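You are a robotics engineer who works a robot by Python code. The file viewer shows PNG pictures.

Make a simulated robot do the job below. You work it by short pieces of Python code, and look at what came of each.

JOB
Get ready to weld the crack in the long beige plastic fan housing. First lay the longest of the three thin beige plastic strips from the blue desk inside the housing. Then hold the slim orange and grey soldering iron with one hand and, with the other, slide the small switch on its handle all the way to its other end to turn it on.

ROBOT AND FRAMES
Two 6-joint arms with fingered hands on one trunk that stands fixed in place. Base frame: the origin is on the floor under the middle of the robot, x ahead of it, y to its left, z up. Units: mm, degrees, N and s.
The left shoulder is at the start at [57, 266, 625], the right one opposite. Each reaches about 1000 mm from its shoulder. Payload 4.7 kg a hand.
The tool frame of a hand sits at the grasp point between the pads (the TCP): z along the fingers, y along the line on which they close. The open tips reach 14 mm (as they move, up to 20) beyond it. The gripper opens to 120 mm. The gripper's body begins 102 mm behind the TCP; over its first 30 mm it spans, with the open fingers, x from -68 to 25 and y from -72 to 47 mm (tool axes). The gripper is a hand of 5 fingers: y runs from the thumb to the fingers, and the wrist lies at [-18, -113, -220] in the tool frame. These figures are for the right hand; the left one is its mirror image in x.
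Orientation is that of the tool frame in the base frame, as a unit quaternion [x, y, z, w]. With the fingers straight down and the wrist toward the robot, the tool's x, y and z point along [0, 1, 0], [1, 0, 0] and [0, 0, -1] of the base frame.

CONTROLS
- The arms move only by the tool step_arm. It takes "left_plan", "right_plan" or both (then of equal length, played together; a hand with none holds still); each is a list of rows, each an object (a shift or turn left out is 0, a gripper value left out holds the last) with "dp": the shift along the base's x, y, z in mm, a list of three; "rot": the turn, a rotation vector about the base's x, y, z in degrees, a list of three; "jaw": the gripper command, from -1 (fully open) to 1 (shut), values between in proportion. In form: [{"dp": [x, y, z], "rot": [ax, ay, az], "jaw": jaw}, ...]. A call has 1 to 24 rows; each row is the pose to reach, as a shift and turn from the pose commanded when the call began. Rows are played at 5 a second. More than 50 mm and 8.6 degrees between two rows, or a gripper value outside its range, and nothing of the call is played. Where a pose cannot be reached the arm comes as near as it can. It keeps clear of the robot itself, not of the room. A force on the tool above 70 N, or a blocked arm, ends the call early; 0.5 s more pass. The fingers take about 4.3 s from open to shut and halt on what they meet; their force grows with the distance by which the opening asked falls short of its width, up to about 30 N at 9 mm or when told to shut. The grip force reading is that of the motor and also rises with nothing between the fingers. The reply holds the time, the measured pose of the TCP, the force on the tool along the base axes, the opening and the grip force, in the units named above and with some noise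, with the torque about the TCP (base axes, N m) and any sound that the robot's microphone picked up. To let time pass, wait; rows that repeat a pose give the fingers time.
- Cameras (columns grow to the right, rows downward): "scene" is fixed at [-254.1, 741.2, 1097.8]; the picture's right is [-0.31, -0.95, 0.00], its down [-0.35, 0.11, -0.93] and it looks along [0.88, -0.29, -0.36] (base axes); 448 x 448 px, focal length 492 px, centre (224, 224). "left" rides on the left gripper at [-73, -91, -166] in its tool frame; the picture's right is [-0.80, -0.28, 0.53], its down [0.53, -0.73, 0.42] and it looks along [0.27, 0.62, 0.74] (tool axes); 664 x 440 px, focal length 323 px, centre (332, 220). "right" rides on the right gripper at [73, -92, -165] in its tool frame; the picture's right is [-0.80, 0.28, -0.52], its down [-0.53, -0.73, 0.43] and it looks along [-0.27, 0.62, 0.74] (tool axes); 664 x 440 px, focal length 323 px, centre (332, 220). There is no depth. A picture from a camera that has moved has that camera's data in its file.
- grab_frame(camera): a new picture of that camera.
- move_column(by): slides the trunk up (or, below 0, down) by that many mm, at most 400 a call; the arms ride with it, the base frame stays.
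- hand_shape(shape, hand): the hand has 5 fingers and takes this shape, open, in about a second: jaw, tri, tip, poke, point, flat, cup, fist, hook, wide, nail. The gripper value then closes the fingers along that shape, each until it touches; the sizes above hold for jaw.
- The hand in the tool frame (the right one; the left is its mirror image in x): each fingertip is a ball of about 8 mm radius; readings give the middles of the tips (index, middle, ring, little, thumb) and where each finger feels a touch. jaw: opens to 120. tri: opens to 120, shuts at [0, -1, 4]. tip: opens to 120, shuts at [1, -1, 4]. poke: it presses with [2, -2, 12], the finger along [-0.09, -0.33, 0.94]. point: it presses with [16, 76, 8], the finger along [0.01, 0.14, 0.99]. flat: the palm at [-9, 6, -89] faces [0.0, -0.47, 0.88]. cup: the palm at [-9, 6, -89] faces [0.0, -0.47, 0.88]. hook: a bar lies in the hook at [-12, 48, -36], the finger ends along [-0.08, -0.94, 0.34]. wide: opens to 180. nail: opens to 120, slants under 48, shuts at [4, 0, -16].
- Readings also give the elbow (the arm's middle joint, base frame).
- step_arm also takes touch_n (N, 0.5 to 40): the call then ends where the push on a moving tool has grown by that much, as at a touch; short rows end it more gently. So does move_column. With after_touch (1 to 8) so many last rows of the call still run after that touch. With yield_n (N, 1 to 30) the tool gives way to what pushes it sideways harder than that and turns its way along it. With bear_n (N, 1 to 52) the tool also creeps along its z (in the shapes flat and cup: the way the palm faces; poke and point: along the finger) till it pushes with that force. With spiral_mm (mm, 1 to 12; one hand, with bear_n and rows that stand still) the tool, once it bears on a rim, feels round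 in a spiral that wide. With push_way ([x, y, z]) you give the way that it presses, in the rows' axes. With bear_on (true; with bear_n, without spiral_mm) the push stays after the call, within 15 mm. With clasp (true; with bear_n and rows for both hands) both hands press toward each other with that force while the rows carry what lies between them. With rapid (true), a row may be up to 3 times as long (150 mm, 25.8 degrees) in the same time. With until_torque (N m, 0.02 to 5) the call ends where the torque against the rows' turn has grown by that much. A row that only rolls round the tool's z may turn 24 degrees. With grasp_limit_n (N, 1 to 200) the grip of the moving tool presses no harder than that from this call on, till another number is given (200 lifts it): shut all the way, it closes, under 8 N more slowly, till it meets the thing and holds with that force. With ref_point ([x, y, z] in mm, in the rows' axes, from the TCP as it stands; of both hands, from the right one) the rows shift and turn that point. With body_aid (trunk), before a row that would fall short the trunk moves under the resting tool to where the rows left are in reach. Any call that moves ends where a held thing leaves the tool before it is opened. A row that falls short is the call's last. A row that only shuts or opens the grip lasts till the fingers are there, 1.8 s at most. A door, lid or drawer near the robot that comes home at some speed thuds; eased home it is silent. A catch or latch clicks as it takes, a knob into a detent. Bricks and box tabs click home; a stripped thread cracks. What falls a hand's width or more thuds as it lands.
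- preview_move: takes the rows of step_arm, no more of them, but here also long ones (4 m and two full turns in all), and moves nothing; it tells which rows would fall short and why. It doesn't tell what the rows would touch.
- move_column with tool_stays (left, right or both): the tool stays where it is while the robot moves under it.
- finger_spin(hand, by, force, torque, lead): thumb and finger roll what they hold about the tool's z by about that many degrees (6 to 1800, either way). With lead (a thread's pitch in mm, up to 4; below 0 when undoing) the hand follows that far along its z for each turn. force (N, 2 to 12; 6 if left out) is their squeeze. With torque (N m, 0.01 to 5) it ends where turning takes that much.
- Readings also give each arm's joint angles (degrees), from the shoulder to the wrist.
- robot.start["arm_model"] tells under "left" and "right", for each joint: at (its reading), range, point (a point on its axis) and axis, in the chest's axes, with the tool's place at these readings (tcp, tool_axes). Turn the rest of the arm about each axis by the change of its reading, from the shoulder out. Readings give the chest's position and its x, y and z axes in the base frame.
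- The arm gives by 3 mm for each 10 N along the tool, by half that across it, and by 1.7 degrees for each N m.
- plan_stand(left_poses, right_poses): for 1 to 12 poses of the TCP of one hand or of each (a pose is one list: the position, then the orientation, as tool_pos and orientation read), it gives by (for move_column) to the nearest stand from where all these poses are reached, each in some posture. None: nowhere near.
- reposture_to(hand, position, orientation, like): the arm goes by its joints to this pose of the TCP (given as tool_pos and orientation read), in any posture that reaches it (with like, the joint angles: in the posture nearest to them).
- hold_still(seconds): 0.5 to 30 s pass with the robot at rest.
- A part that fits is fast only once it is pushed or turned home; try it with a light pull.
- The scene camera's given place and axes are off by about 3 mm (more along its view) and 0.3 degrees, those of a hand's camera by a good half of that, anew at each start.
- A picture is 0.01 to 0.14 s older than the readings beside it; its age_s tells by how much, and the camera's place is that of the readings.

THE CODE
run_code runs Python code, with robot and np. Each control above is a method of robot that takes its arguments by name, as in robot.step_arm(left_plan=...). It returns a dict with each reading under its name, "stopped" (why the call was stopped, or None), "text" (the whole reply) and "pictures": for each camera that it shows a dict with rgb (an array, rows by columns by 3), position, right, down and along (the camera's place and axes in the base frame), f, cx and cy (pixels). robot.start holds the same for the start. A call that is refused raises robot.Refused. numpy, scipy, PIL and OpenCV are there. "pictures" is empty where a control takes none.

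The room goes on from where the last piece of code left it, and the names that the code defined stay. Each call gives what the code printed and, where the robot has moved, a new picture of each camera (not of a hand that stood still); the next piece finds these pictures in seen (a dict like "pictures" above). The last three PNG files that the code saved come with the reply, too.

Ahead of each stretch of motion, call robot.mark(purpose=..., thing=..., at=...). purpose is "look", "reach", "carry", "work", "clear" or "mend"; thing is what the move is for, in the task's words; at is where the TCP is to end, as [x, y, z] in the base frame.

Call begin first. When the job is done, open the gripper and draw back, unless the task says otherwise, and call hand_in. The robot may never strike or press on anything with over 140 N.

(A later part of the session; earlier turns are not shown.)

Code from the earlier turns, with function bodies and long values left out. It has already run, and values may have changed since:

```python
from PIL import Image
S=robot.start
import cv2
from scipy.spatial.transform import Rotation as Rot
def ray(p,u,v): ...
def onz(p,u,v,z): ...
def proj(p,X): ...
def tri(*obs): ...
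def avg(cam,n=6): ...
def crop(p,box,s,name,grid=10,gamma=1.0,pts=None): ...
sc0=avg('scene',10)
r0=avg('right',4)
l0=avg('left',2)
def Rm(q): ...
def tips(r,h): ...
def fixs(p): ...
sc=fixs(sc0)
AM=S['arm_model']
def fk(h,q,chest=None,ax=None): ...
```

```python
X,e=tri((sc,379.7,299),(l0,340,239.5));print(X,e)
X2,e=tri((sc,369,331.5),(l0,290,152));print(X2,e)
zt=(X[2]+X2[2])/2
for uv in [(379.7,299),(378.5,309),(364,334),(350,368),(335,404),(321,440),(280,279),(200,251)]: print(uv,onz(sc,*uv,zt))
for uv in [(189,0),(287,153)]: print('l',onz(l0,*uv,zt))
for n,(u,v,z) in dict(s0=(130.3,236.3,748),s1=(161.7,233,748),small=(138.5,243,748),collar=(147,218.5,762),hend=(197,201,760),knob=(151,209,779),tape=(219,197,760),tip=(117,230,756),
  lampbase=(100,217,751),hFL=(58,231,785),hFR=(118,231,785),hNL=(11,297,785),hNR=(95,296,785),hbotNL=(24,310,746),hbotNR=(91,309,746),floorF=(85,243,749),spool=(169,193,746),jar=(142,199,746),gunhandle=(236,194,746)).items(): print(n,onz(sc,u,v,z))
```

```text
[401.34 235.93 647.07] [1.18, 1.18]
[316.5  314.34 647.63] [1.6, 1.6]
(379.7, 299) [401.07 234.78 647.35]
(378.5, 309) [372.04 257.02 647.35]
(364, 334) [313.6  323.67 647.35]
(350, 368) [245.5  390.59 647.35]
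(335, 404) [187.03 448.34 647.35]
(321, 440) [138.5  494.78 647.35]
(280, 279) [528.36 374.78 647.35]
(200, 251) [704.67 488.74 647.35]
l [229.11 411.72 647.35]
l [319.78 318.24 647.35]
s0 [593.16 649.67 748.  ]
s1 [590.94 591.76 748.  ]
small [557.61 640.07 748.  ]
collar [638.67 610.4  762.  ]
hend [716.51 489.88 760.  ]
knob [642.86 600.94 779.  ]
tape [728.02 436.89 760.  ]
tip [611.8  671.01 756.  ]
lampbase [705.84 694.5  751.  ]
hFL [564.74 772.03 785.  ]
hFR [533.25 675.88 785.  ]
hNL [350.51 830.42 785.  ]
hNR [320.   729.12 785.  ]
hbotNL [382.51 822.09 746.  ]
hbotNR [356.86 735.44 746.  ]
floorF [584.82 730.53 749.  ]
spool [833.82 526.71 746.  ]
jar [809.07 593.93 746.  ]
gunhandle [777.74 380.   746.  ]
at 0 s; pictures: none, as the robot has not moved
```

```python
from scipy.optimize import least_squares
RD=np.array([[0,1,0],[1,0,0],[0,0,-1.]])
def ori(head=0,pitch=0,roll=0):
    # head: heading of tool y; pitch>0: fingers swing forward/up; roll>0: fingers swing to the left
    return (Rot.from_euler('z',head,degrees=True)*Rot.from_euler('y',-pitch,degrees=True)*Rot.from_euler('x',roll,degrees=True)).as_matrix()@RD
idx=[0,1,3,4,5,6]
def ik(h,p,R,H,q0):
    rg=np.array(AM[h]['range'])[idx]
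    def f(x):
        q=np.zeros(7);q[idx]=x
        t,T,_,_=fk(h,q,[1.3,0.9,H])
        return np.r_[t-p,200*Rot.from_matrix(T@R.T).as_rotvec()]
    x0=np.clip(np.array(q0,float)[idx],rg[:,0]+.01,rg[:,1]-.01)
    s=least_squares(f,x0,bounds=(rg[:,0],rg[:,1]),max_nfev=60)
    q=np.zeros(7);q[idx]=s.x
    return q,np.linalg.norm(s.fun)
def allik(h,p,R,H,n=14):
    rg=np.array(AM[h]['range']);out=[];rs=np.random.RandomState(0)
    for i in range(n):
        q0=rs.uniform(rg[:,0],rg[:,1])*0.7; q,e=ik(h,np.array(p,float),R,H,q0)
        if e<1 and not any(np.abs(q-o).max()<2 for o in out): out.append(q)
    return out
for H in (1021,1121,1221):
    print('H',H)
    for n,h,p,R in [('strip','left',(592,621,738),ori(0)),('place75','left',(480,745,745),ori(75)),('place-15','left',(480,745,745),ori(-15)),('iron','left',(698,518,762),ori(33)),
        ('show-57','left',(580,280,850),ori(-57)),('show-90','left',(540,250,850),ori(-90)),('r90','right',(640,250,880),ori(90,20)),('r60','right',(640,250,880),ori(60,20))]:
        for q in allik(h,p,R,H,8): print('  ',n,q,'elbow',fk(h,q,[1.3,.9,H])[2][3])
```

```text
H 1021
   strip [ 11.86  70.34   0.    96.9   65.55 -67.24  10.83] elbow [158.91 665.41 890.97]
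   strip [  11.86   70.34    0.     96.9  -114.44   67.23 -169.17] elbow [158.91 665.42 890.98]
   place75 [  1.88  79.58   0.   103.41  43.35 -92.68  86.46] elbow [109.48 686.55 946.4 ]
   place75 [-55.95 139.92   0.    99.81  68.5  -32.9  127.66] elbow [ 260.22  576.49 1236.18]
   place75 [   1.88   79.58    0.    103.41 -136.65   92.68  -93.55] elbow [109.49 686.55 946.41]
   place-15 [-13.62  91.93   0.    82.48 -63.63  45.86 142.14] elbow [  69.45  694.71 1033.16]
   place-15 [-13.63  91.93   0.    82.49 116.36 -45.86 -37.85] elbow [  69.44  694.71 1033.18]
   place-15 [ -62.66  128.24    0.     79.42 -145.62  -33.45 -105.1 ] elbow [ 200.72  631.39 1191.83]
   iron [  34.82   43.11    0.     97.13   21.94 -101.16   38.85] elbow [328.83 532.02 798.24]
   iron [  34.82   43.11    0.     97.13 -158.06  101.16 -141.15] elbow [328.84 532.03 798.25]
   show-57 [  41.1    40.68    0.    115.12   75.79 -106.54   -7.45] elbow [366.67 509.07 816.81]
   r90 [  66.46  -16.05    0.     69.83 -131.8    91.33  140.37] elbow [431.06 -72.35 858.05]
   r90 [ 66.45 -16.07   0.    69.84  48.17 -91.32 -39.63] elbow [430.97 -72.27 857.97]
H 1121
   strip [  8.77  60.37   0.    92.05  57.93 -62.64   4.93] elbow [153.09 635.7  919.93]
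   place75 [  0.74  66.54   0.    98.99  30.28 -89.61  82.16] elbow [106.38 658.66 952.95]
   place75 [   0.74   66.54    0.     98.99 -149.72   89.61  -97.84] elbow [106.39 658.67 952.96]
   place-15 [ -7.46  77.07   0.    78.21 -78.55  49.42 141.14] elbow [  71.37  683.8  1024.8 ]
   place-15 [ -7.46  77.07   0.    78.21 101.44 -49.42 -38.85] elbow [  71.36  683.8  1024.8 ]
   iron [ 28.    37.45   0.    92.94  15.92 -90.56  37.51] elbow [297.5  507.81 845.58]
   iron [  28.     37.49    0.     92.93 -164.     90.54 -142.5 ] elbow [297.44 508.02 845.71]
   show-57 [  30.8    34.71    0.    114.3  -113.63  102.39  162.59] elbow [318.07 487.63 845.43]
   show-57 [  30.8    34.71    0.    114.3    66.36 -102.39  -17.41] elbow [318.07 487.62 845.42]
   show-90 [ 33.84  30.11   0.   110.65 -99.86 114.1  140.23] elbow [341.45 454.22 841.56]
   show-90 [  33.84   30.11    0.    110.66   80.14 -114.1   -39.76] elbow [341.45 454.22 841.56]
   r90 [  57.34  -18.85    0.     67.65 -136.18   87.34  130.76] elbow [397.35 -70.46 905.84]
   r90 [ 57.33 -18.87   0.    67.66  43.79 -87.33 -49.25] elbow [397.25 -70.37 905.77]
H 1221
   strip [  7.79  50.89   0.    83.05  52.85 -56.25  -3.71] elbow [153.62 596.24 960.72]
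   place75 [  0.64  55.01   0.    90.51  19.06 -82.24  77.8 ] elbow [106.68 616.89 977.94]
   place75 [   0.64   55.01    0.     90.51 -160.94   82.24 -102.21] elbow [106.69 616.9  977.96]
   place-15 [ -2.84  64.94   0.    69.05 -85.95  50.44 132.91] elbow [  87.17  654.26 1040.4 ]
   place-15 [ -2.84  64.94   0.    69.06  94.04 -50.44 -47.08] elbow [  87.15  654.26 1040.4 ]
   iron [ 23.57  31.82   0.    84.7   10.43 -78.1   36.07] elbow [274.24 477.92 906.88]
   show-57 [  22.43   28.33    0.    109.5  -122.32   96.71  150.82] elbow [268.78 456.46 890.42]
   show-57 [ 22.43  28.33   0.   109.5   57.68 -96.72 -29.17] elbow [268.77 456.45 890.41]
   show-90 [  25.6    24.49    0.    105.88 -110.9   111.03  126.67] elbow [292.33 427.29 889.19]
   show-90 [  25.6    24.49    0.    105.89   69.1  -111.04  -53.33] elbow [292.32 427.28 889.18]
   r90 [  50.89  -19.92    0.     60.62 -137.71   80.44  120.18] elbow [372.43 -73.92 972.67]
   r90 [ 50.88 -19.94   0.    60.62  42.26 -80.43 -59.83] elbow [372.32 -73.83 972.61]
at 0 s; pictures: none, as the robot has not moved
```

```python
import itertools
from scipy.spatial.transform import Slerp
last=S
cmd={h:[np.array(S[h+'_tool_pos'],float),Rm(S[h+'_orientation'])] for h in ('left','right')}
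def row(h,p,R,jaw=None):
    d={'dp':[float(x) for x in np.array(p,float)-cmd[h][0]],'rot':[float(x) for x in Rot.from_matrix(R@cmd[h][1].T).as_rotvec(degrees=True)]}
    if jaw is not None: d['jaw']=float(jaw)
    return d
def line(p0,R0,p1,R1,n=None,step=40,ang=7,ease=True):
    p0=np.array(p0,float);p1=np.array(p1,float)
    rv=Rot.from_matrix(R1@R0.T).as_rotvec()
    if n is None: n=int(np.ceil(max(np.linalg.norm(p1-p0)/step,np.degrees(np.linalg.norm(rv))/ang,1)*(1.2 if ease else 1)))
    out=[]
    for i in range(1,n+1):
        s=i/n
        if ease: s=0.6*s+0.4*(3*s*s-2*s**3)
        out.append((p0+(p1-p0)*s,Rot.from_rotvec(rv*s).as_matrix()@R0))
    return out
box=np.array(list(itertools.product((-28,68),(-79,86),(-154,13))),float)
p1=cmd['left'][0]+[-5,-120,-25]
rv=Rot.from_matrix(ori(20)@cmd['left'][1].T).as_rotvec();print(np.degrees(rv))
R1=Rot.from_rotvec(rv*0.1).as_matrix()@cmd['left'][1]
pl=line(*cmd['left'],p1,R1,n=5)
for p,R in pl:
    B=p+box@R.T;print((B[:,0]+B[:,1]).max(),B[:,2].max(),B[:,0].max(),ik('left',p,R,621,S['left_joint angles']))
print(robot.preview_move(left_plan=[row('left',*a) for a in pl])['text'])
```

```text
[ 48.68 101.22  27.64]
661.6728318255966 607.2122470661689 366.1907047491087 (array([-35.52,   7.41,   0.  , 144.  , -15.71,  36.9 ,  80.24]), np.float64(3.4909495969866975))
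632.0420774540437 602.1520957696533 366.2501737330666 (array([-37.11,  -0.99,   0.  , 144.  , -29.09,  39.9 ,  90.36]), np.float64(8.8383503610937))
603.2787334502589 596.4698360912057 366.25654927052045 (array([-39.9 , -10.89,   0.  , 144.  , -41.82,  45.57,  99.32]), np.float64(12.789258161251102))
576.8154222520404 591.0801942096019 366.2064868773173 (array([-43.68, -20.8 ,   0.  , 144.  , -51.5 ,  52.99, 105.39]), np.float64(14.625823635006398))
557.2947570269245 587.0054502129907 366.1340296712744 (array([-44.51, -23.  ,   0.  , 144.  , -55.49,  55.91, 107.61]), np.float64(17.72912574766136))
left hand would fall short: row 1, 2, 3, 4, 5 (row 1: joint 3 at its end (1 is at the shoulder); short by 15.0 mm and 2.0 degrees; the last pose is in reach with the trunk moved by 400.0 mm; with body_aid the robot looks for a place from which the rows are in reach)
left fingertips at the last pose, as now bent (base frame): [[306.0, 144.0, 560.0], [320.0, 155.0, 551.0], [329.0, 171.0, 542.0], [325.0, 195.0, 528.0], [281.0, 87.0, 438.0]]
at 0 s; pictures: scene
```

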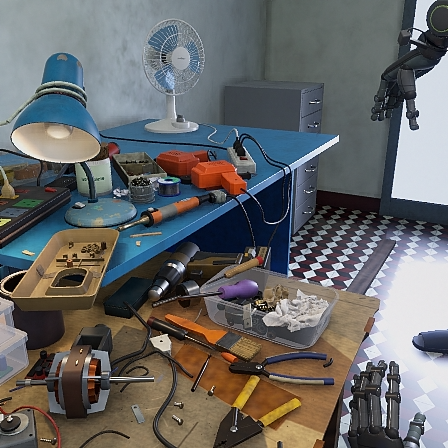

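```python
q0=np.array(S['left_joint angles'])
for dp,rz,fr in [((0,-110,-60),0,0.1),((-20,-100,-50),-15,0.1),((-40,-90,-50),-22,0.1),((-30,-100,-70),-18,0.15)]:
    p1=cmd['left'][0]+dp
    R1=Rot.from_euler('z',rz,degrees=True).as_matrix()@Rot.from_rotvec(rv*fr).as_matrix()@cmd['left'][1]
    pl=line(*cmd['left'],p1,R1,n=5)
    B=p1+box@R1.T;q,e=ik('left',p1,R1,621,q0);P=fk('left',q,[1.3,.9,621])[2]
    print(dp,rz,(B[:,0]+B[:,1]).max(),q,e,'cam',p1+R1@[-73,-91,-166],'wrist',P[5],'elbow',P[3])
    print(robot.preview_move(left_plan=[row('left',*a) for a in pl])['text'][:260])
```

```text
(0, -110, -60) 0 572.2947570269245 [-46.18 -21.7    0.   142.09 -54.84  54.83 105.16] 1.504088376697101e-13 cam [111.2  157.27 389.36] wrist [126.8  236.81 317.63] elbow [-162.97   84.14  306.27]
left hand would fall short: row 1, 2, 3, 4, 5 (row 1: the arm would meet the robot's body; short by 15.0 mm and 1.0 degrees; the last pose is in reach with the trunk moved by 350.0 mm; with body_aid the robot looks for a place from which the rows are in reach)
(-20, -100, -50) -15 608.1554464122796 [-39.85  -4.38   0.   143.63 -48.45  48.76 112.68] 1.517785573684741e-13 cam [104.47 214.89 399.36] wrist [140.12 287.69 327.63] elbow [-173.29  212.12  268.76]
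left hand would fall short: row 1, 2, 3, 4, 5 (row 1: the arm would meet the robot's body; short by 9.0 mm and 1.0 degrees; the last pose is in reach with the trunk moved by 100.0 mm; with body_aid the robot looks for a place from which the rows are in reach)

(-40, -90, -50) -22 619.6630887524002 [-39.2    3.81   0.   143.21 -41.68  48.94 112.49] 1.5534560985560907e-12 cam [ 94.81 245.57 399.36] wrist [139.07 313.48 327.63] elbow [-180.93  272.68  269.82]
left hand would fall short: row 2, 3, 4, 5 (row 2: the arm would meet the robot's body; short by 23.0 mm and 5.0 degrees; the last pose is in reach with the trunk moved by 100.0 mm; with body_aid the robot looks for a place from which the rows are in reach)
le
(-30, -100, -70) -18 603.4903139299701 [-42.11  -0.44   0.   144.   -50.49  47.97 114.22] 0.14603968549224663 cam [ 92.05 224.05 397.3 ] wrist [124.76 300.51 327.8 ] elbow [-193.23  237.73  279.38]
left hand would fall short: row 1, 2, 3, 4, 5 (row 1: the arm would meet the robot's body; short by 6.0 mm and 1.0 degrees; the last pose is in reach with the trunk moved by 50.0 mm; with body_aid the robot looks for a place from which the rows are in reach)
l
at 0 s; pictures: scene
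```

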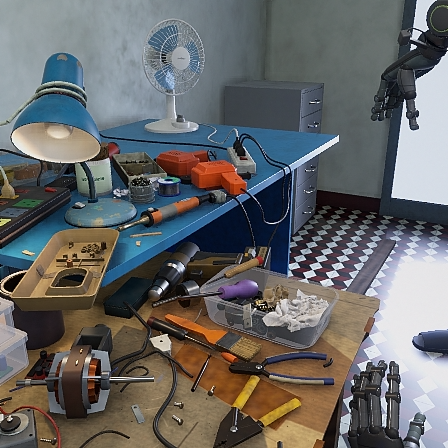

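```python
handL=np.array([[-7,68,4],[13,68,5],[33,69,0],[52,67,-22],[0,-69,2],[52,62,-50],[56,40,-85],[-10,45,-95],[33,70,-45],[55,0,-120],[-10,0,-130],[40,-50,-150]],float)
def jpath(h,qa,qb,n,H):
    # joint-space path, tied to the commanded start pose
    pa,Ra,_,_=fk(h,qa,[1.3,.9,H]);out=[]
    for i in range(1,n+1):
        s=i/n;s=0.6*s+0.4*(3*s*s-2*s**3)
        p,R,_,_=fk(h,np.array(qa)+(np.array(qb)-qa)*s,[1.3,.9,H])
        out.append((cmd[h][0]+p-pa,R@Ra.T@cmd[h][1]))
    return out
for qb in ([-34.7,13.1,0,143.9,-5.4,36.6,72],[-35,13.5,0,143,-35,45,72],[-35,13.5,0,143,-40,45,60],[-35,13.5,0,143,-45,45,85],[-35,13.5,0,143,-30,55,72],[-35,13.5,0,143,-45,38,72]):
    pl=jpath('left',q0,np.array(qb),7,621)
    p1,R1=pl[-1];B=p1+handL@R1.T
    print(qb,(B[:,0]+B[:,1]).max(),p1,'cam',p1+R1@[-73,-91,-166],'maxz',max((p+handL@R.T)[:,2].max() for p,R in pl),'maxx',max((p+handL@R.T)[:,0].max() for p,R in pl),row('left',p1,R1)['rot'])
    print('   ',robot.preview_move(left_plan=[row('left',*a) for a in pl])['text'][:200])
```

```text
[-34.7, 13.1, 0, 143.9, -5.4, 36.6, 72] 647.2080186747878 [298.7 240.7 522.2] cam [128.44 268.27 415.34] maxz 584.118573246352 maxx 329.7747408634278 [4.5094440943897595e-15, 2.9487179199528114e-15, 2.4522774048232026e-15]
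    every row is in reach
left fingertips at the last pose, as now bent (base frame): [[301.0, 269.0, 585.0], [317.0, 279.0, 577.0], [329.0, 293.0, 568.0], [328.0, 316.0, 552.0], [294.0, 202.0, 465.0]]
[-35, 13.5, 0, 143, -35, 45, 72] 548.1231337527205 [290.68 173.87 462.93] cam [129.4  241.94 360.35] maxz 581.4641718625579 maxx 326.9746097201711 [29.49280649136475, -7.064025745352929, 4.9697347891732795]
    every row is in reach
left fingertips at the last pose, as now bent (base frame): [[284.0, 168.0, 531.0], [299.0, 181.0, 532.0], [310.0, 198.0, 533.0], [308.0, 226.0, 530.0], [296.0, 169.0, 395.0]]
[-35, 13.5, 0, 143, -40, 45, 60] 531.0084616071869 [302.75 172.75 447.63] cam [144.51 235.61 337.27] maxz 580.5692159535836 maxx 326.71114451765857 [40.604325202827134, -12.333673062168254, 15.181913578029661]
    every row is in reach
left fingertips at the last pose, as now bent (base frame): [[289.0, 153.0, 512.0], [302.0, 167.0, 517.0], [310.0, 185.0, 523.0], [304.0, 213.0, 525.0], [316.0, 182.0, 381.0]]
[-35, 13.5, 0, 143, -45, 45, 85] 545.3755271421444 [290.71 157.63 437.68] cam [124.16 243.63 360.  ] maxz 580.3051975511033 maxx 327.76058274446433 [32.113561434785495, -1.1627156247967474, -1.761804213960468]
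    every row is in reach
left fingertips at the last pose, as now bent (base frame): [[292.0, 149.0, 506.0], [308.0, 160.0, 505.0], [321.0, 176.0, 505.0], [321.0, 205.0, 504.0], [287.0, 156.0, 369.0]]
[-35, 13.5, 0, 143, -30, 55, 72] 520.8621303816776 [248.53 164.2  483.93] cam [111.87 249.17 360.35] maxz 584.3574119103793 maxx 323.0296636162122 [25.856498289422028, -15.57895464685838, -1.5182441456295386]
    every row is in reach
left fingertips at the last pose, as now bent (base frame): [[233.0, 163.0, 551.0], [250.0, 174.0, 553.0], [264.0, 189.0, 555.0], [267.0, 217.0, 550.0], [261.0, 154.0, 417.0]]
[-35, 13.5, 0, 143, -45, 38, 72] 566.3740397587587 [322.78 180.43 430.6 ] cam [146.24 235.97 347.43] maxz 578.5023887446997 maxx 344.3081676373791 [37.99414044349807, -1.5983110265883302, 11.954118303956415]
    every row is in reach
left fingertips at the last pose, as now bent (base frame): [[322.0, 165.0, 498.0], [335.0, 180.0, 499.0], [344.0, 198.0, 502.0], [338.0, 226.0, 503.0], [324.0, 185.0, 362.0]]
at 0 s; pictures: scene
```

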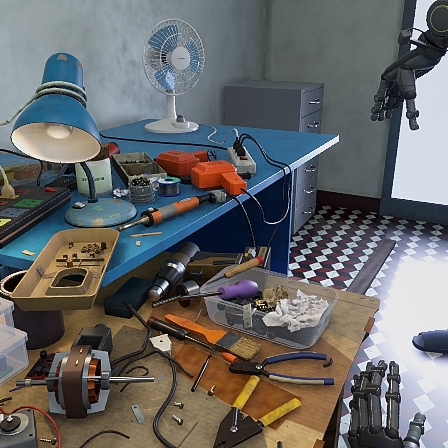

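```python
def brief(r,hs=('left',)):
    print('t',r['time_s'],'stopped',r['stopped'],'chest',r.get('chest position'))
    for h in hs:
        print(h,'pos',r[h+'_tool_pos'],'q',r[h+'_orientation'],'F',r[h+'_ft_force'],'T',r[h+'_ft_torque'],'w',r[h+'_width'],'g',r[h+'_grasp_force'],'J',r[h+'_joint angles'])
def sync(r,h): cmd[h]=[np.array(r[h+'_tool_pos'],float),Rm(r[h+'_orientation'])]
def play(left=None,right=None,lj=None,rj=None,quiet=False,**kw):
    global last
    a={}
    for h,pl,j in (('left',left,lj),('right',right,rj)):
        if pl is not None:
            js=j if isinstance(j,(list,np.ndarray)) else [j]*len(pl)
            a[h+'_plan']=[row(h,p,R,jj) for (p,R),jj in zip(pl,js)]
    r=robot.step_arm(**a,**kw);last=r
    hs=[h for h,pl in (('left',left),('right',right)) if pl is not None]
    for h,pl in (('left',left),('right',right)):
        if pl is not None:
            err=np.linalg.norm(np.array(r[h+'_tool_pos'])-pl[-1][0])
            if r['stopped'] or 'bear_n' in kw or err>5: sync(r,h)
            else: cmd[h]=[np.array(pl[-1][0],float),pl[-1][1]]
    if not quiet: brief(r,hs)
    return r
pl=jpath('left',q0,np.array([-35,13.5,0,143,-35,39,52]),7,621)
B=pl[-1][0]+handL@pl[-1][1].T;m=(B[:,0]+B[:,1]).max();print(m)
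assert m<580
robot.mark(purpose='reach',thing='longest thin beige plastic strip',at=[592,621,750])
r=play(left=pl)
assert r['stopped'] is None and np.linalg.norm(np.array(r['left_tool_pos'])-pl[-1][0])<8
r=robot.move_column(by=400);brief(r,('left','right'))
assert r['stopped'] is None
l1=avg('left',3);r1=avg('right',2)
r=robot.move_column(by=200);brief(r,('left','right'));last=r
sync(r,'left');sync(r,'right')
l2=avg('left',3)
crop(l1,(0,0,664,440),2,'a.png',grid=40)
```

```text
560.4748064721858
t 2.7 stopped None chest [1.3, 0.9, 620.8]
left pos [323.2, 196.1, 453.9] q [0.632, 0.275, 0.427, 0.586] F [0.5, 0.5, 0.4] T [0.0, -0.04, 0.01] w 120.0 g 0.1 J [-35.0, 13.2, 0.0, 143.1, -35.0, 38.9, 52.2]
t 8.3 stopped None chest [2.3, 1.2, 1019.5]
left pos [322.9, 197.7, 853.5] q [0.632, 0.275, 0.427, 0.586] F [-0.8, 1.3, 1.2] T [0.01, -0.03, 0.01] w 120.0 g 0.0 J [-35.2, 13.3, 0.0, 143.1, -34.9, 39.0, 52.0]
right pos [710.9, 21.5, 1309.6] q [0.707, 0.707, 0.0, 0.0] F [-1.2, 0.1, -0.4] T [-0.01, -0.03, 0.01] w 119.8 g 0.1 J [122.5, 8.8, 0.0, 32.1, 13.8, -113.8, 24.8]
t 11.2 stopped None chest [4.5, 1.3, 1220.2]
left pos [323.0, 197.2, 1054.0] q [0.633, 0.273, 0.426, 0.586] F [-0.2, 0.1, 0.1] T [-0.01, -0.02, -0.02] w 120.0 g 0.0 J [-35.3, 13.1, 0.0, 143.1, -35.0, 39.2, 52.0]
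right pos [710.4, 18.9, 1508.9] q [0.707, 0.707, 0.0, 0.0] F [1.0, -0.1, 0.3] T [0.02, -0.02, 0.0] w 119.8 g 0.0 J [122.3, 8.7, 0.0, 32.5, 13.8, -113.9, 24.8]
at 11 s; pictures: scene, right, left, a.png
```

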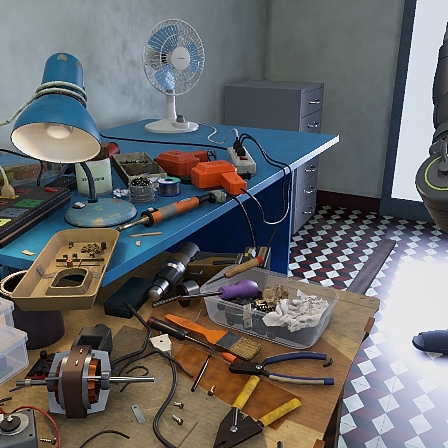

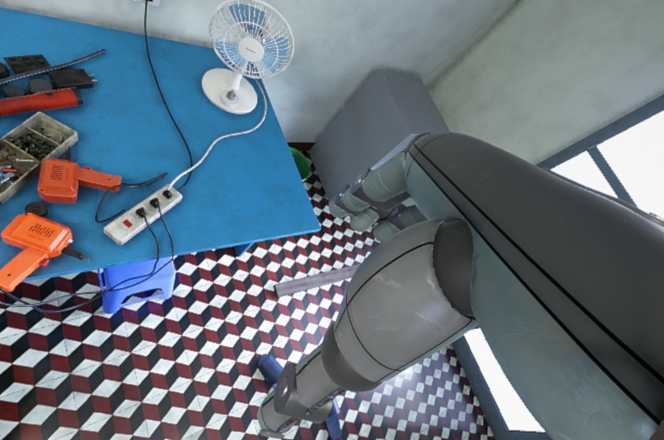

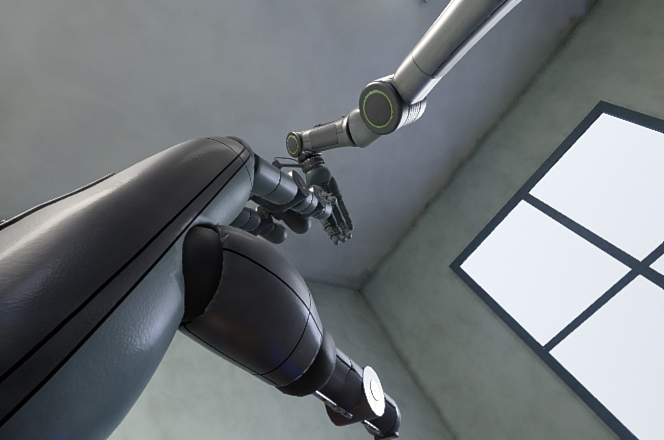

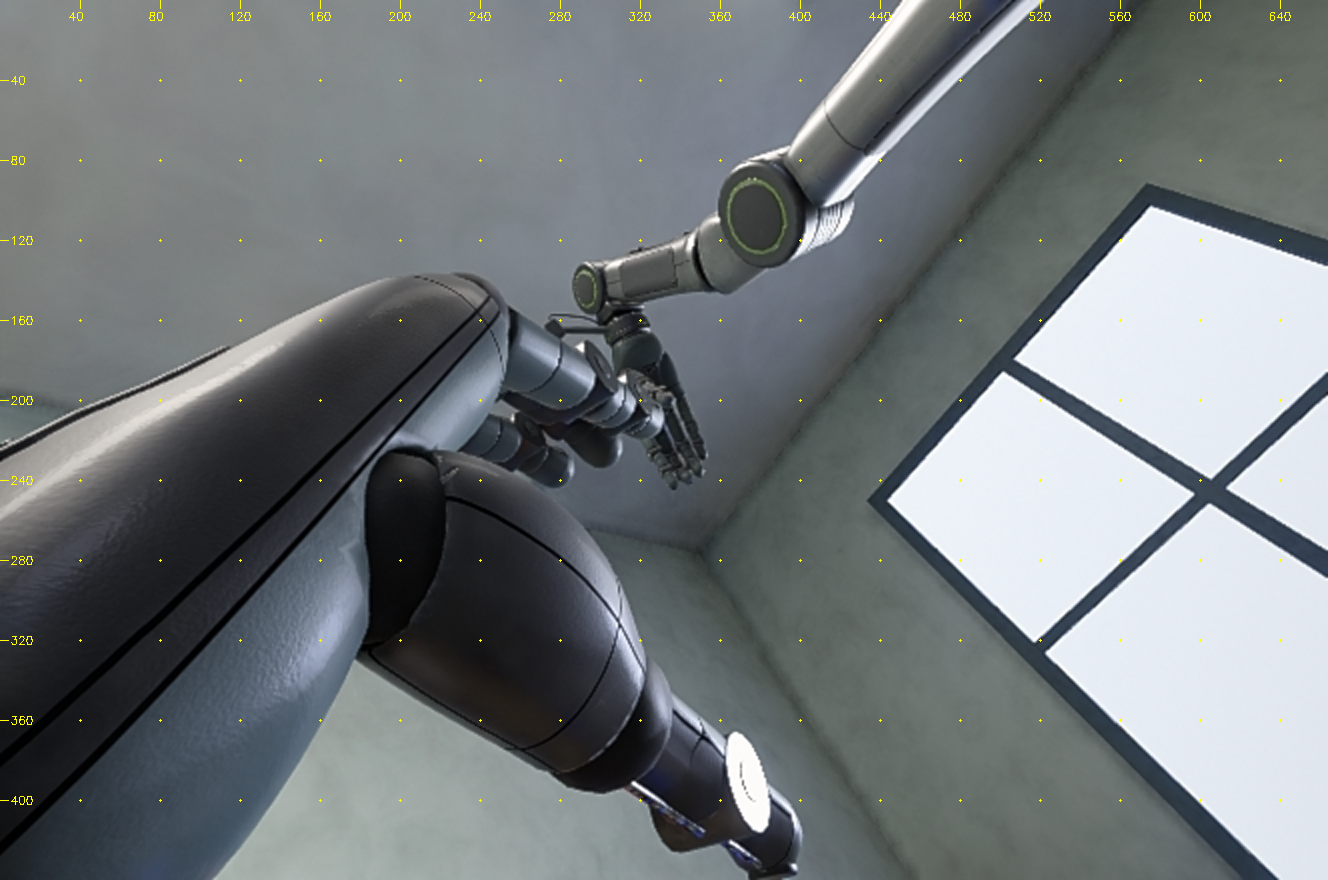

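```python
H=1220.2
def camrel(p,r,h):
    R=Rm(r[h+'_orientation']);t=np.array(r[h+'_tool_pos'])
    return dict(position=R.T@(p['position']-t),right=R.T@p['right'],down=R.T@p['down'],along=R.T@p['along'])
CR={'left':camrel(l0,S,'left'),'right':camrel(r0,S,'right')}
def vcam(h,p,R):
    c=CR[h];return dict(position=np.array(p)+R@c['position'],right=R@c['right'],down=R@c['down'],along=R@c['along'],f=322.9,cx=332,cy=220)
K=dict(s0=(593,650,748),s1=(591,592,748),knob=(643,601,779),tape=(728,437,760),hFL=(565,772,785),hFR=(533,676,785),hNL=(350,830,785),hNR=(320,729,785),lampA=(486,750,966),lampB=(591,751,948),lamptop=(560,750,1080))
qa=np.array(last['left_joint angles'])
ims=[]
for p,R in [((470,520,900),ori(30,15)),((450,540,930),ori(45,10)),((480,540,900),ori(10,10)),((440,540,930),ori(60,0))]:
    c=vcam('left',p,R);a=l2['rgb'].copy()
    for n,X in K.items():
        u,v=proj(c,X);cv2.circle(a,(int(u),int(v)),3,(255,0,0),-1);cv2.putText(a,n,(int(u)+4,int(v)),0,0.4,(255,255,0),1)
    ims.append(a);q,e=ik('left',np.array(p,float),R,H,[8,50,0,100,30,-70,20]);print(q,e)
    for s in np.linspace(0,1,6):
        t,T,P,_=fk('left',qa+(q-qa)*s,[4,1,H]);print('    ',t,'minz',(t+handL@T.T)[:,2].min(),'elbow',P[3],'cam',t+T@[-73,-91,-166])
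Image.fromarray(np.vstack([np.hstack(ims[:2]),np.hstack(ims[2:])])).save('a.png')
```

```text
[ -7.7   58.97   0.   138.56  15.22 -85.84  64.17] 3.864354828446437e-13
     [ 323.54  196.1  1055.09] minz 988.0680704265178 elbow [-159.25  345.43  865.63] cam [159.88 233.45 941.14]
     [ 399.83  259.9  1033.09] minz 964.4823505265178 elbow [-120.9   416.6   866.83] cam [207.95 262.91 967.2 ]
     [461.9  320.23 992.68] minz 929.7723986651852 elbow [-76.41 482.77 880.86] cam [260.81 293.37 989.45]
     [498.58 381.27 945.73] minz 894.991776593416 elbow [-29.18 542.   908.18] cam [ 313.81  323.98 1006.95]
     [502.58 447.92 908.89] minz 873.9553711055239 elbow [ 17.25 592.66 948.39] cam [ 360.85  355.98 1021.27]
     [472.7 520.1 900. ] minz 880.2114384560336 elbow [  59.38  633.54 1000.26] cam [ 395.87  391.45 1036.79]
[  -1.75   63.84    0.    140.15   22.66 -103.46   76.88] 5.921712453821243e-12
     [ 323.54  196.1  1055.09] minz 988.0680704265178 elbow [-159.25  345.43  865.63] cam [159.88 233.45 941.14]
     [ 408.73  264.97 1035.48] minz 967.2300524247862 elbow [-112.11  424.48  865.81] cam [214.33 265.44 977.36]
     [475.53 327.47 994.2 ] minz 934.5978223127573 elbow [-57.8  496.83 882.84] cam [ 275.35  298.08 1009.37]
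     [509.26 390.63 947.49] minz 903.9291545779665 elbow [ -1.53 559.89 917.21] cam [ 336.3   330.24 1034.69]
     [501.43 462.15 918.3 ] minz 892.3635116030565 elbow [ 51.29 611.64 967.93] cam [ 387.8   364.52 1055.13]
     [452.7 540.1 930. ] minz 916.0503280403382 elbow [  95.6   650.73 1032.61] cam [ 420.57  404.73 1077.68]
[-14.99  77.52   0.   128.7   34.15 -54.8   56.85] 3.2301444729043197e-13
     [ 323.54  196.1  1055.09] minz 988.0680704265178 elbow [-159.25  345.43  865.63] cam [159.88 233.45 941.14]
     [ 383.59  255.3  1023.69] minz 955.10717362439 elbow [-129.43  440.44  882.52] cam [193.47 278.   956.57]
     [440.26 313.97 978.41] minz 915.2459137801054 elbow [-89.41 526.03 918.69] cam [237.62 322.82 973.67]
     [480.34 379.16 931.2 ] minz 880.6183819447243 elbow [-43.96 597.52 973.47] cam [287.45 366.01 992.75]
     [495.33 455.71 899.21] minz 866.3382984315828 elbow [   1.94  651.11 1044.72] cam [ 336.58  407.59 1016.04]
     [482.7 540.1 900. ] minz 886.0503280403437 elbow [  43.5   684.1  1128.91] cam [ 378.73  447.64 1047.68]
[   4.42   64.49    0.    135.84   35.09 -115.     88.95] 3.4069356167432088
     [ 323.54  196.1  1055.09] minz 988.0680704265178 elbow [-159.25  345.43  865.63] cam [159.88 233.45 941.14]
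     [ 419.45  270.23 1032.43] minz 965.0372072436996 elbow [-103.24  426.54  862.49] cam [222.65 268.5  983.07]
     [493.12 332.99 983.07] minz 929.0950957165032 elbow [-39.7  500.02 878.91] cam [ 295.45  305.84 1019.94]
     [525.12 393.92 929.6 ] minz 897.7074286832539 elbow [ 24.65 563.18 915.45] cam [ 368.4   342.64 1047.82]
     [506.45 464.18 902.36] minz 891.3255216657994 elbow [ 83.   614.08 970.66] cam [ 426.9   381.79 1069.84]
     [442.22 541.56 929.86] minz 924.362480214073 elbow [ 129.14  651.58 1041.14] cam [ 457.74  427.85 1097.19]
at 11 s; pictures: a.png
```

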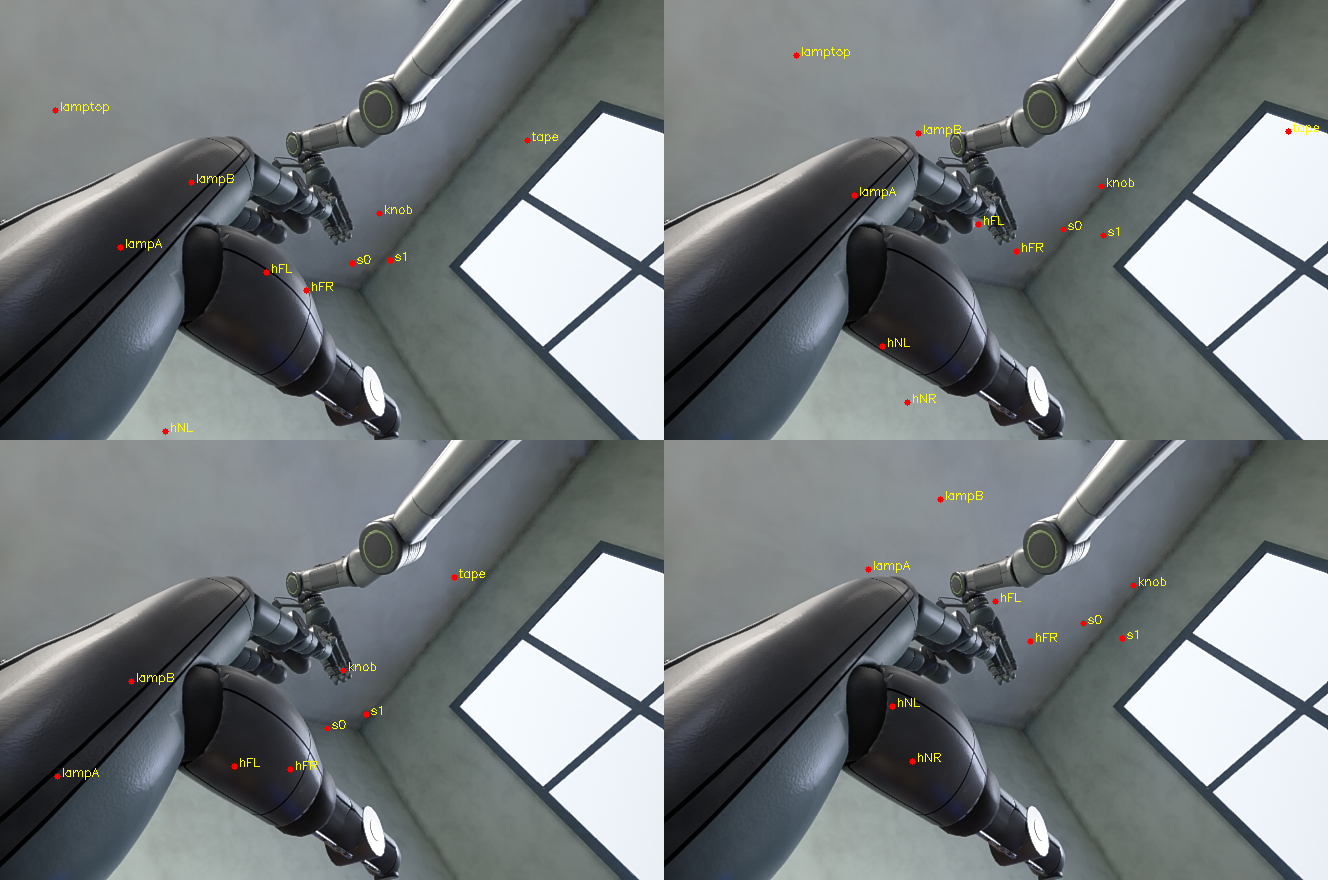

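```python
p,R=np.array([470,520,880.]),ori(48,0)
q,e=ik('left',p,R,H,[8,50,0,100,30,-70,20]);print(q,e)
for s in np.linspace(0,1,6):
    t,T,P,_=fk('left',qa+(q-qa)*s,[4,1,H]);print('    ',t,'minz',(t+handL@T.T)[:,2].min(),'elbow',P[3])
robot.mark(purpose='reach',thing='longest thin beige plastic strip',at=[592,621,750])
r=robot.reposture_to(hand='left',position=list(p),orientation=list(Rot.from_matrix(R).as_quat()),like=list(q));last=r;brief(r)
sync(r,'left')
l3=avg('left',6)
crop(l3,(0,0,664,440),2,'a.png',grid=40)
```

```text
[   3.83   52.89    0.    131.76   23.86 -108.56   70.  ] 2.881109078201745e-11
     [ 323.54  196.1  1055.09] minz 988.0680704265178 elbow [-159.25  345.43  865.63]
     [ 422.62  271.52 1026.46] minz 958.3666432375461 elbow [-104.77  410.37  856.43]
     [498.09 338.16 972.26] minz 914.0236202711112 elbow [-44.23 470.22 861.78]
     [534.5  398.86 912.97] minz 873.0266794037029 elbow [ 18.04 523.55 882.44]
     [524.62 459.46 874.34] minz 855.4414708292014 elbow [ 77.54 569.33 917.98]
     [472.7 520.1 880. ] minz 874.9987827667393 elbow [129.96 606.94 966.88]
t 17.1 stopped None chest [3.9, 2.4, 1221.0]
left pos [470.7, 519.9, 880.1] q [0.357, 0.934, 0.0, 0.0] F [-1.0, -0.7, -0.4] T [-0.04, 0.0, 0.02] w 120.0 g 0.1 J [3.9, 53.2, 0.0, 132.6, 23.9, -109.2, 70.6]
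at 17 s; pictures: scene, left, a.png
```

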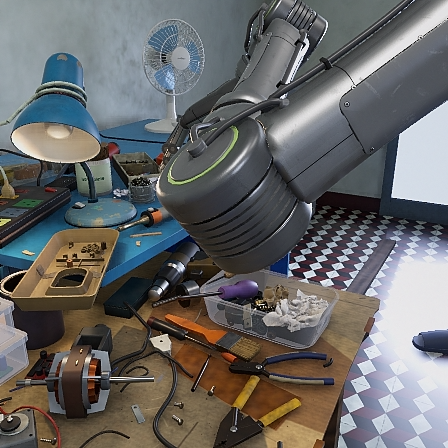

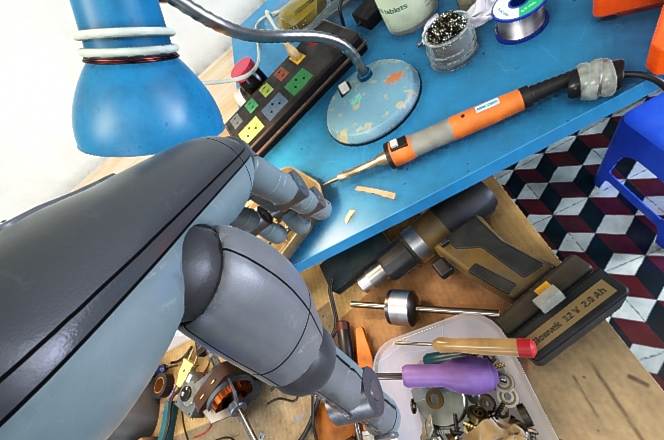

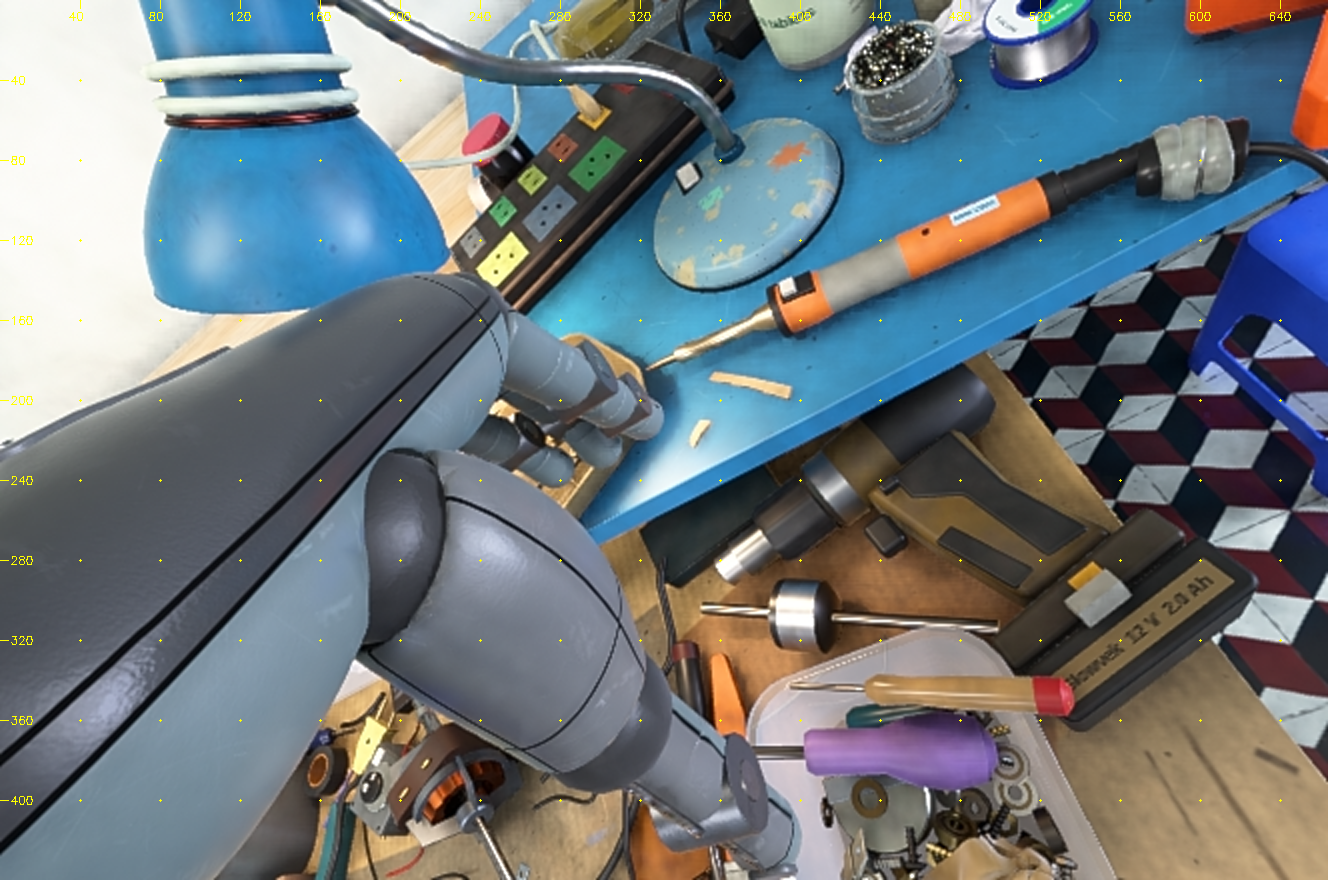

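```python
crop(l3,(310,120,430,235),10,'a.png')
crop(l3,(400,40,664,170),5,'b.png')
crop(sc,(0,220,130,320),10,'c.png')
```

```text
at 17 s; pictures: a.png, b.png, c.png
```

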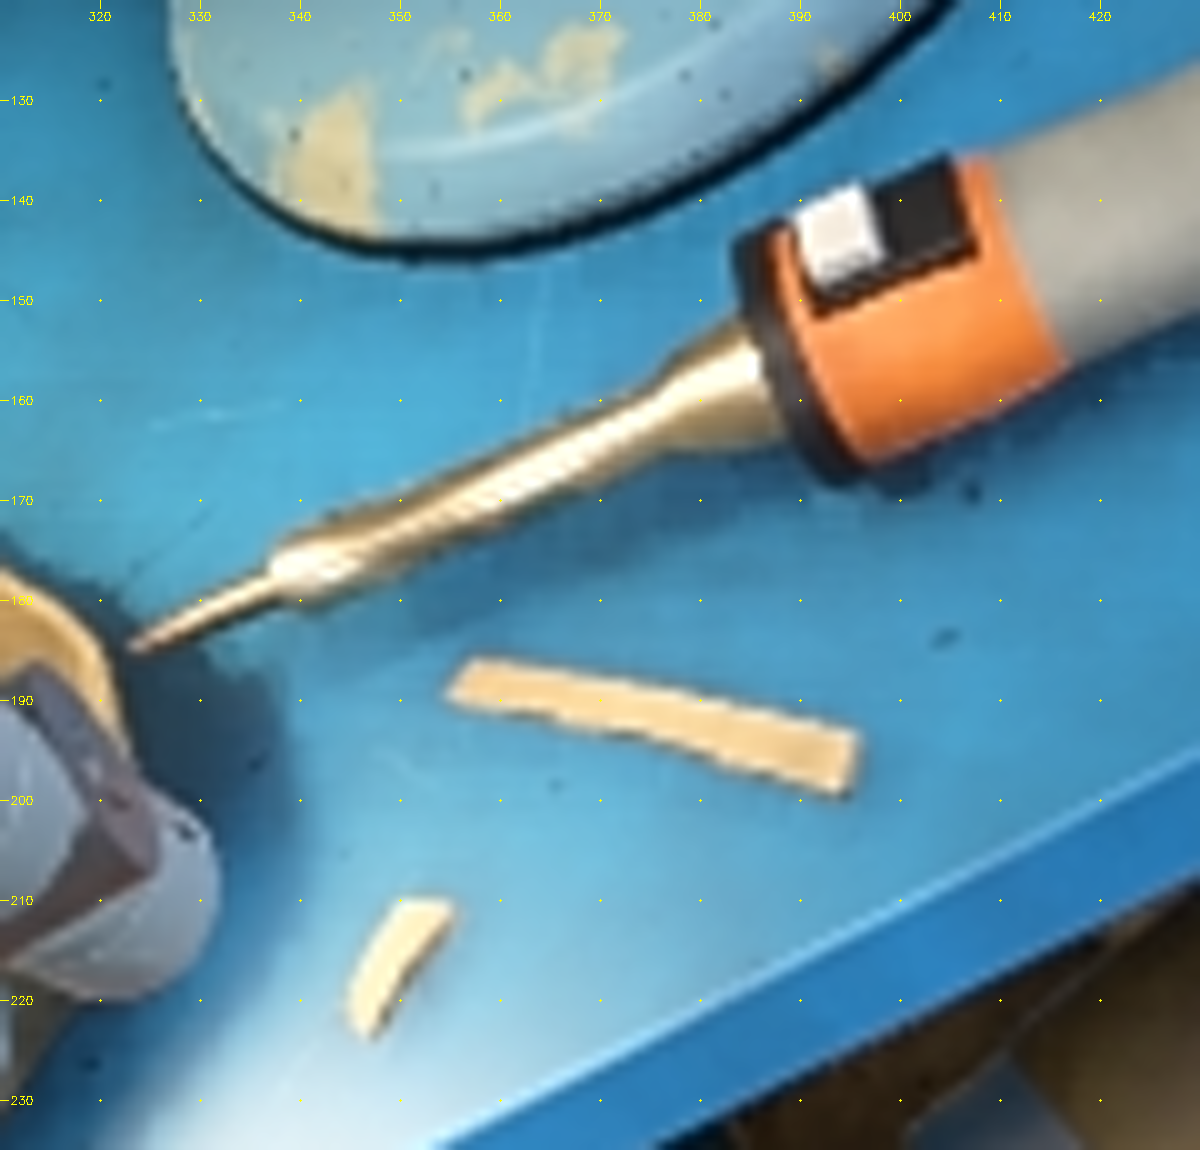

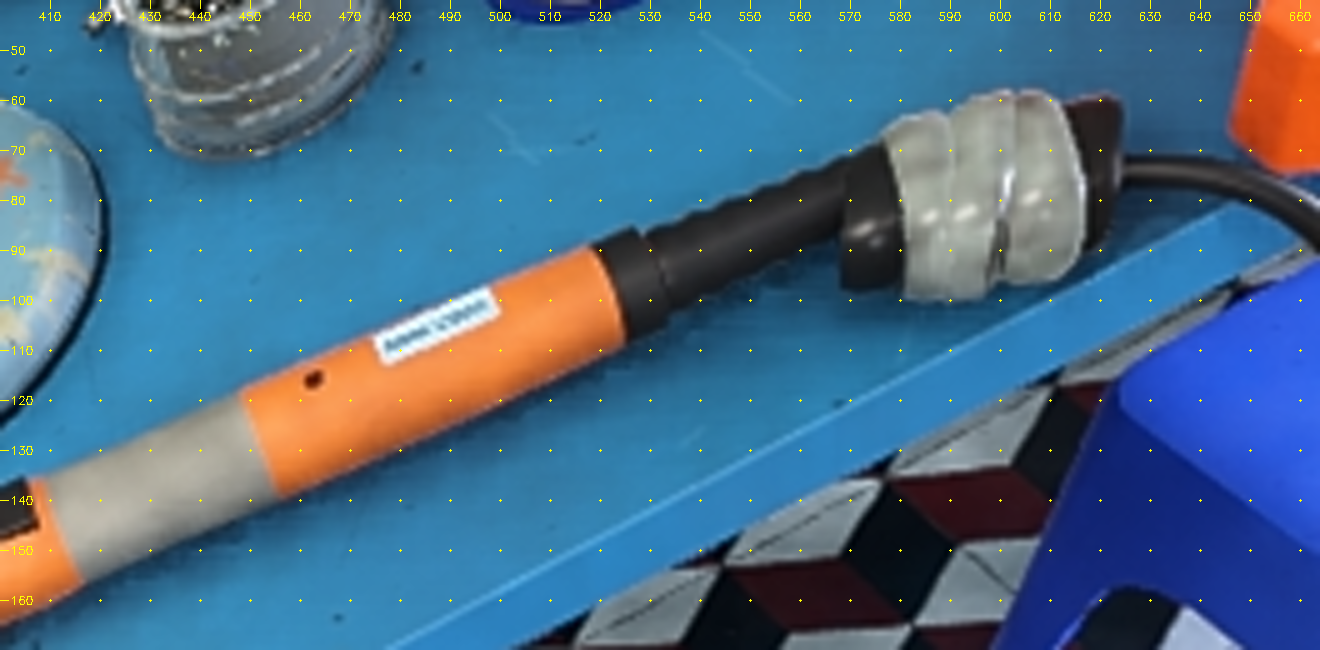

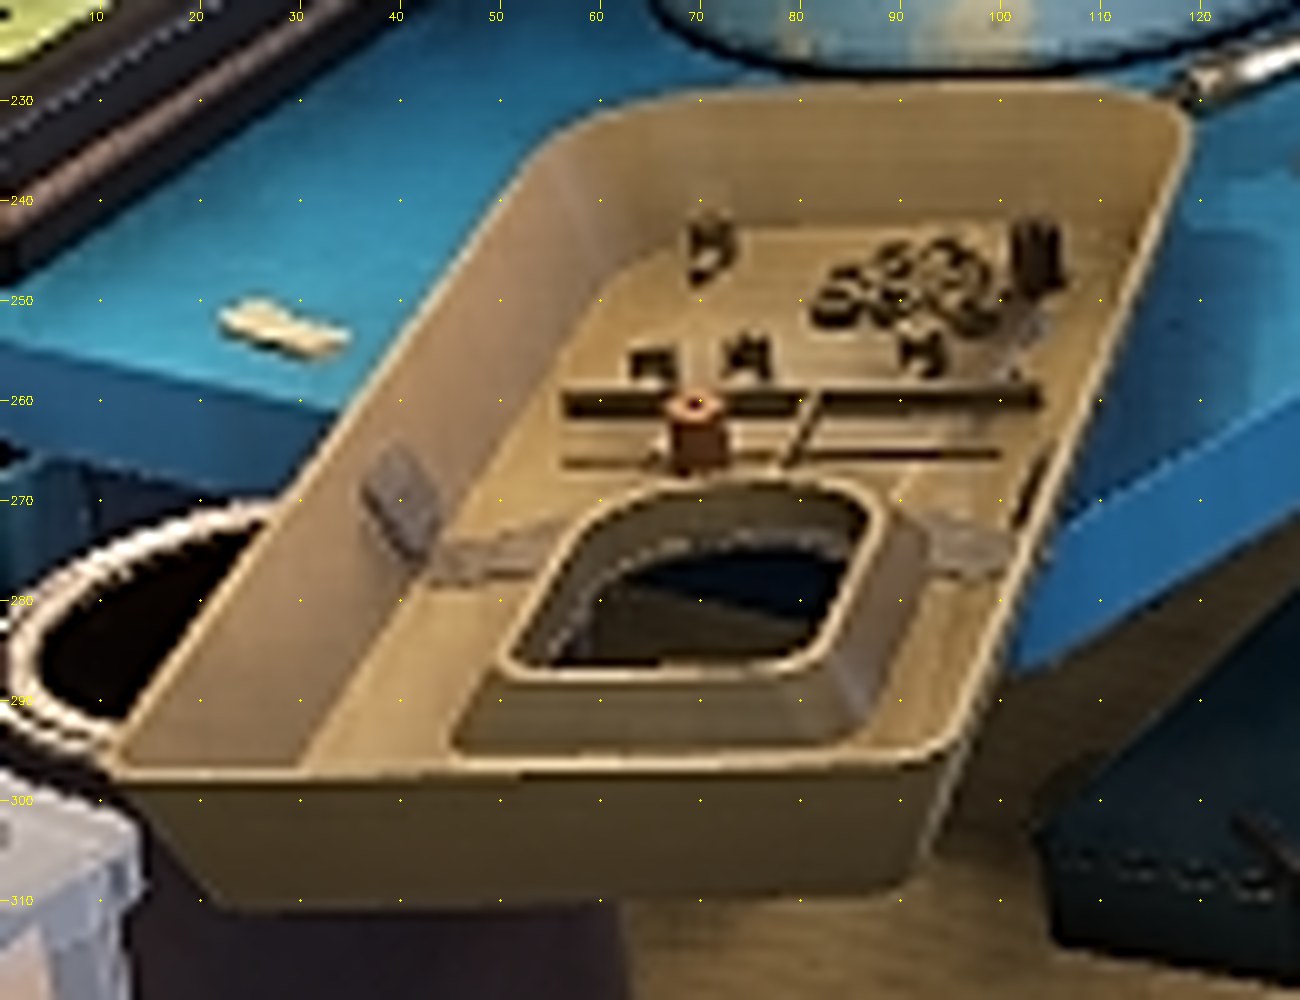

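```python
print('s0',tri((sc,130.3,236.3),(l3,355.8,187.8)))
print('s1',tri((sc,161.7,233),(l3,395.3,196.3)))
print('small',tri((sc,138.3,243),(l3,349,216)))
print('knob',tri((sc,151,208.7),(l3,393.5,142.8)))
print('spot',tri((sc,157,227.2),(l3,407,169)))
print('led',tri((sc,177.8,202.2),(l3,462.7,116)))
print('label',tri((sc,185.5,199.6),(l3,487,105)))
print('lampsw',tri((sc,79.5,204),(l3,343.5,88)))
print('orange',tri((sc,117,201),(l3,395,76.5)))
print('lamp ring',tri((sc,61,100),(l3,131,56)))
print('lamp rim',tri((sc,56,142.5),(l3,150,137)))
for z in (746,750):
    print(z,[onz(l3,*uv,z) for uv in [(357,185.8),(354.5,189.7),(396,193.3),(394.5,199.3),(376,189),(375,193.3)]])
    print('small',[onz(l3,*uv,z) for uv in [(353,210.3),(346.5,223.3)]],'mid',onz(sc,23.5,251.3,z),onz(sc,33,254.5,z))
    print('edge',onz(l3,355,234,z),onz(l3,645,82,z),onz(sc,111,270,z),onz(sc,232,199,z))
```

```text
s0 (array([599.59, 649.92, 746.5 ]), [1.39, 1.39])
s1 (array([597.09, 591.57, 746.35]), [1.18, 1.18])
small (array([560.89, 640.77, 747.48]), [1.05, 1.05])
knob (array([647.03, 600.92, 778.94]), [0.99, 0.99])
spot (array([635.51, 593.26, 743.69]), [1.02, 1.02])
led (array([688.56, 538.45, 771.97]), [0.74, 0.74])
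label (array([702.79, 518.7 , 770.94]), [0.64, 0.64])
lampsw (array([743.63, 730.86, 770.74]), [0.67, 0.67])
orange (array([761.77, 654.28, 763.8 ]), [1.26, 1.26])
lamp ring (array([579.43, 741.77, 995.25]), [2.67, 2.67])
lamp rim (array([531.06, 756.67, 941.51]), [0.3, 0.3])
746 [array([603.75, 651.58, 746.  ]), array([597.86, 652.65, 746.  ]), array([601.88, 593.78, 746.  ]), array([594.15, 592.49, 746.  ]), array([603.39, 622.31, 746.  ]), array([597.57, 621.09, 746.  ])]
small [array([570.33, 641.16, 746.  ]), array([552.13, 642.05, 746.  ])] mid [588.03 833.07 746.  ] [569.04 817.05 746.  ]
edge [541.99 623.84 746.  ] [743.82 403.96 746.  ] [468.45 697.33 746.  ] [745.78 400.67 746.  ]
750 [array([601.89, 648.28, 750.  ]), array([596.08, 649.34, 750.  ]), array([600.05, 591.25, 750.  ]), array([592.42, 589.98, 750.  ]), array([601.54, 619.41, 750.  ]), array([595.8, 618.2, 750. ])]
small [array([568.92, 638.01, 750.  ]), array([550.97, 638.89, 750.  ])] mid [578.46 832.02 750.  ] [559.68 816.18 750.  ]
edge [540.96 620.91 750.  ] [740.11 403.96 750.  ] [460.24 697.83 750.  ] [734.41 404.54 750.  ]
at 17 s; pictures: none, as the robot has not moved
```

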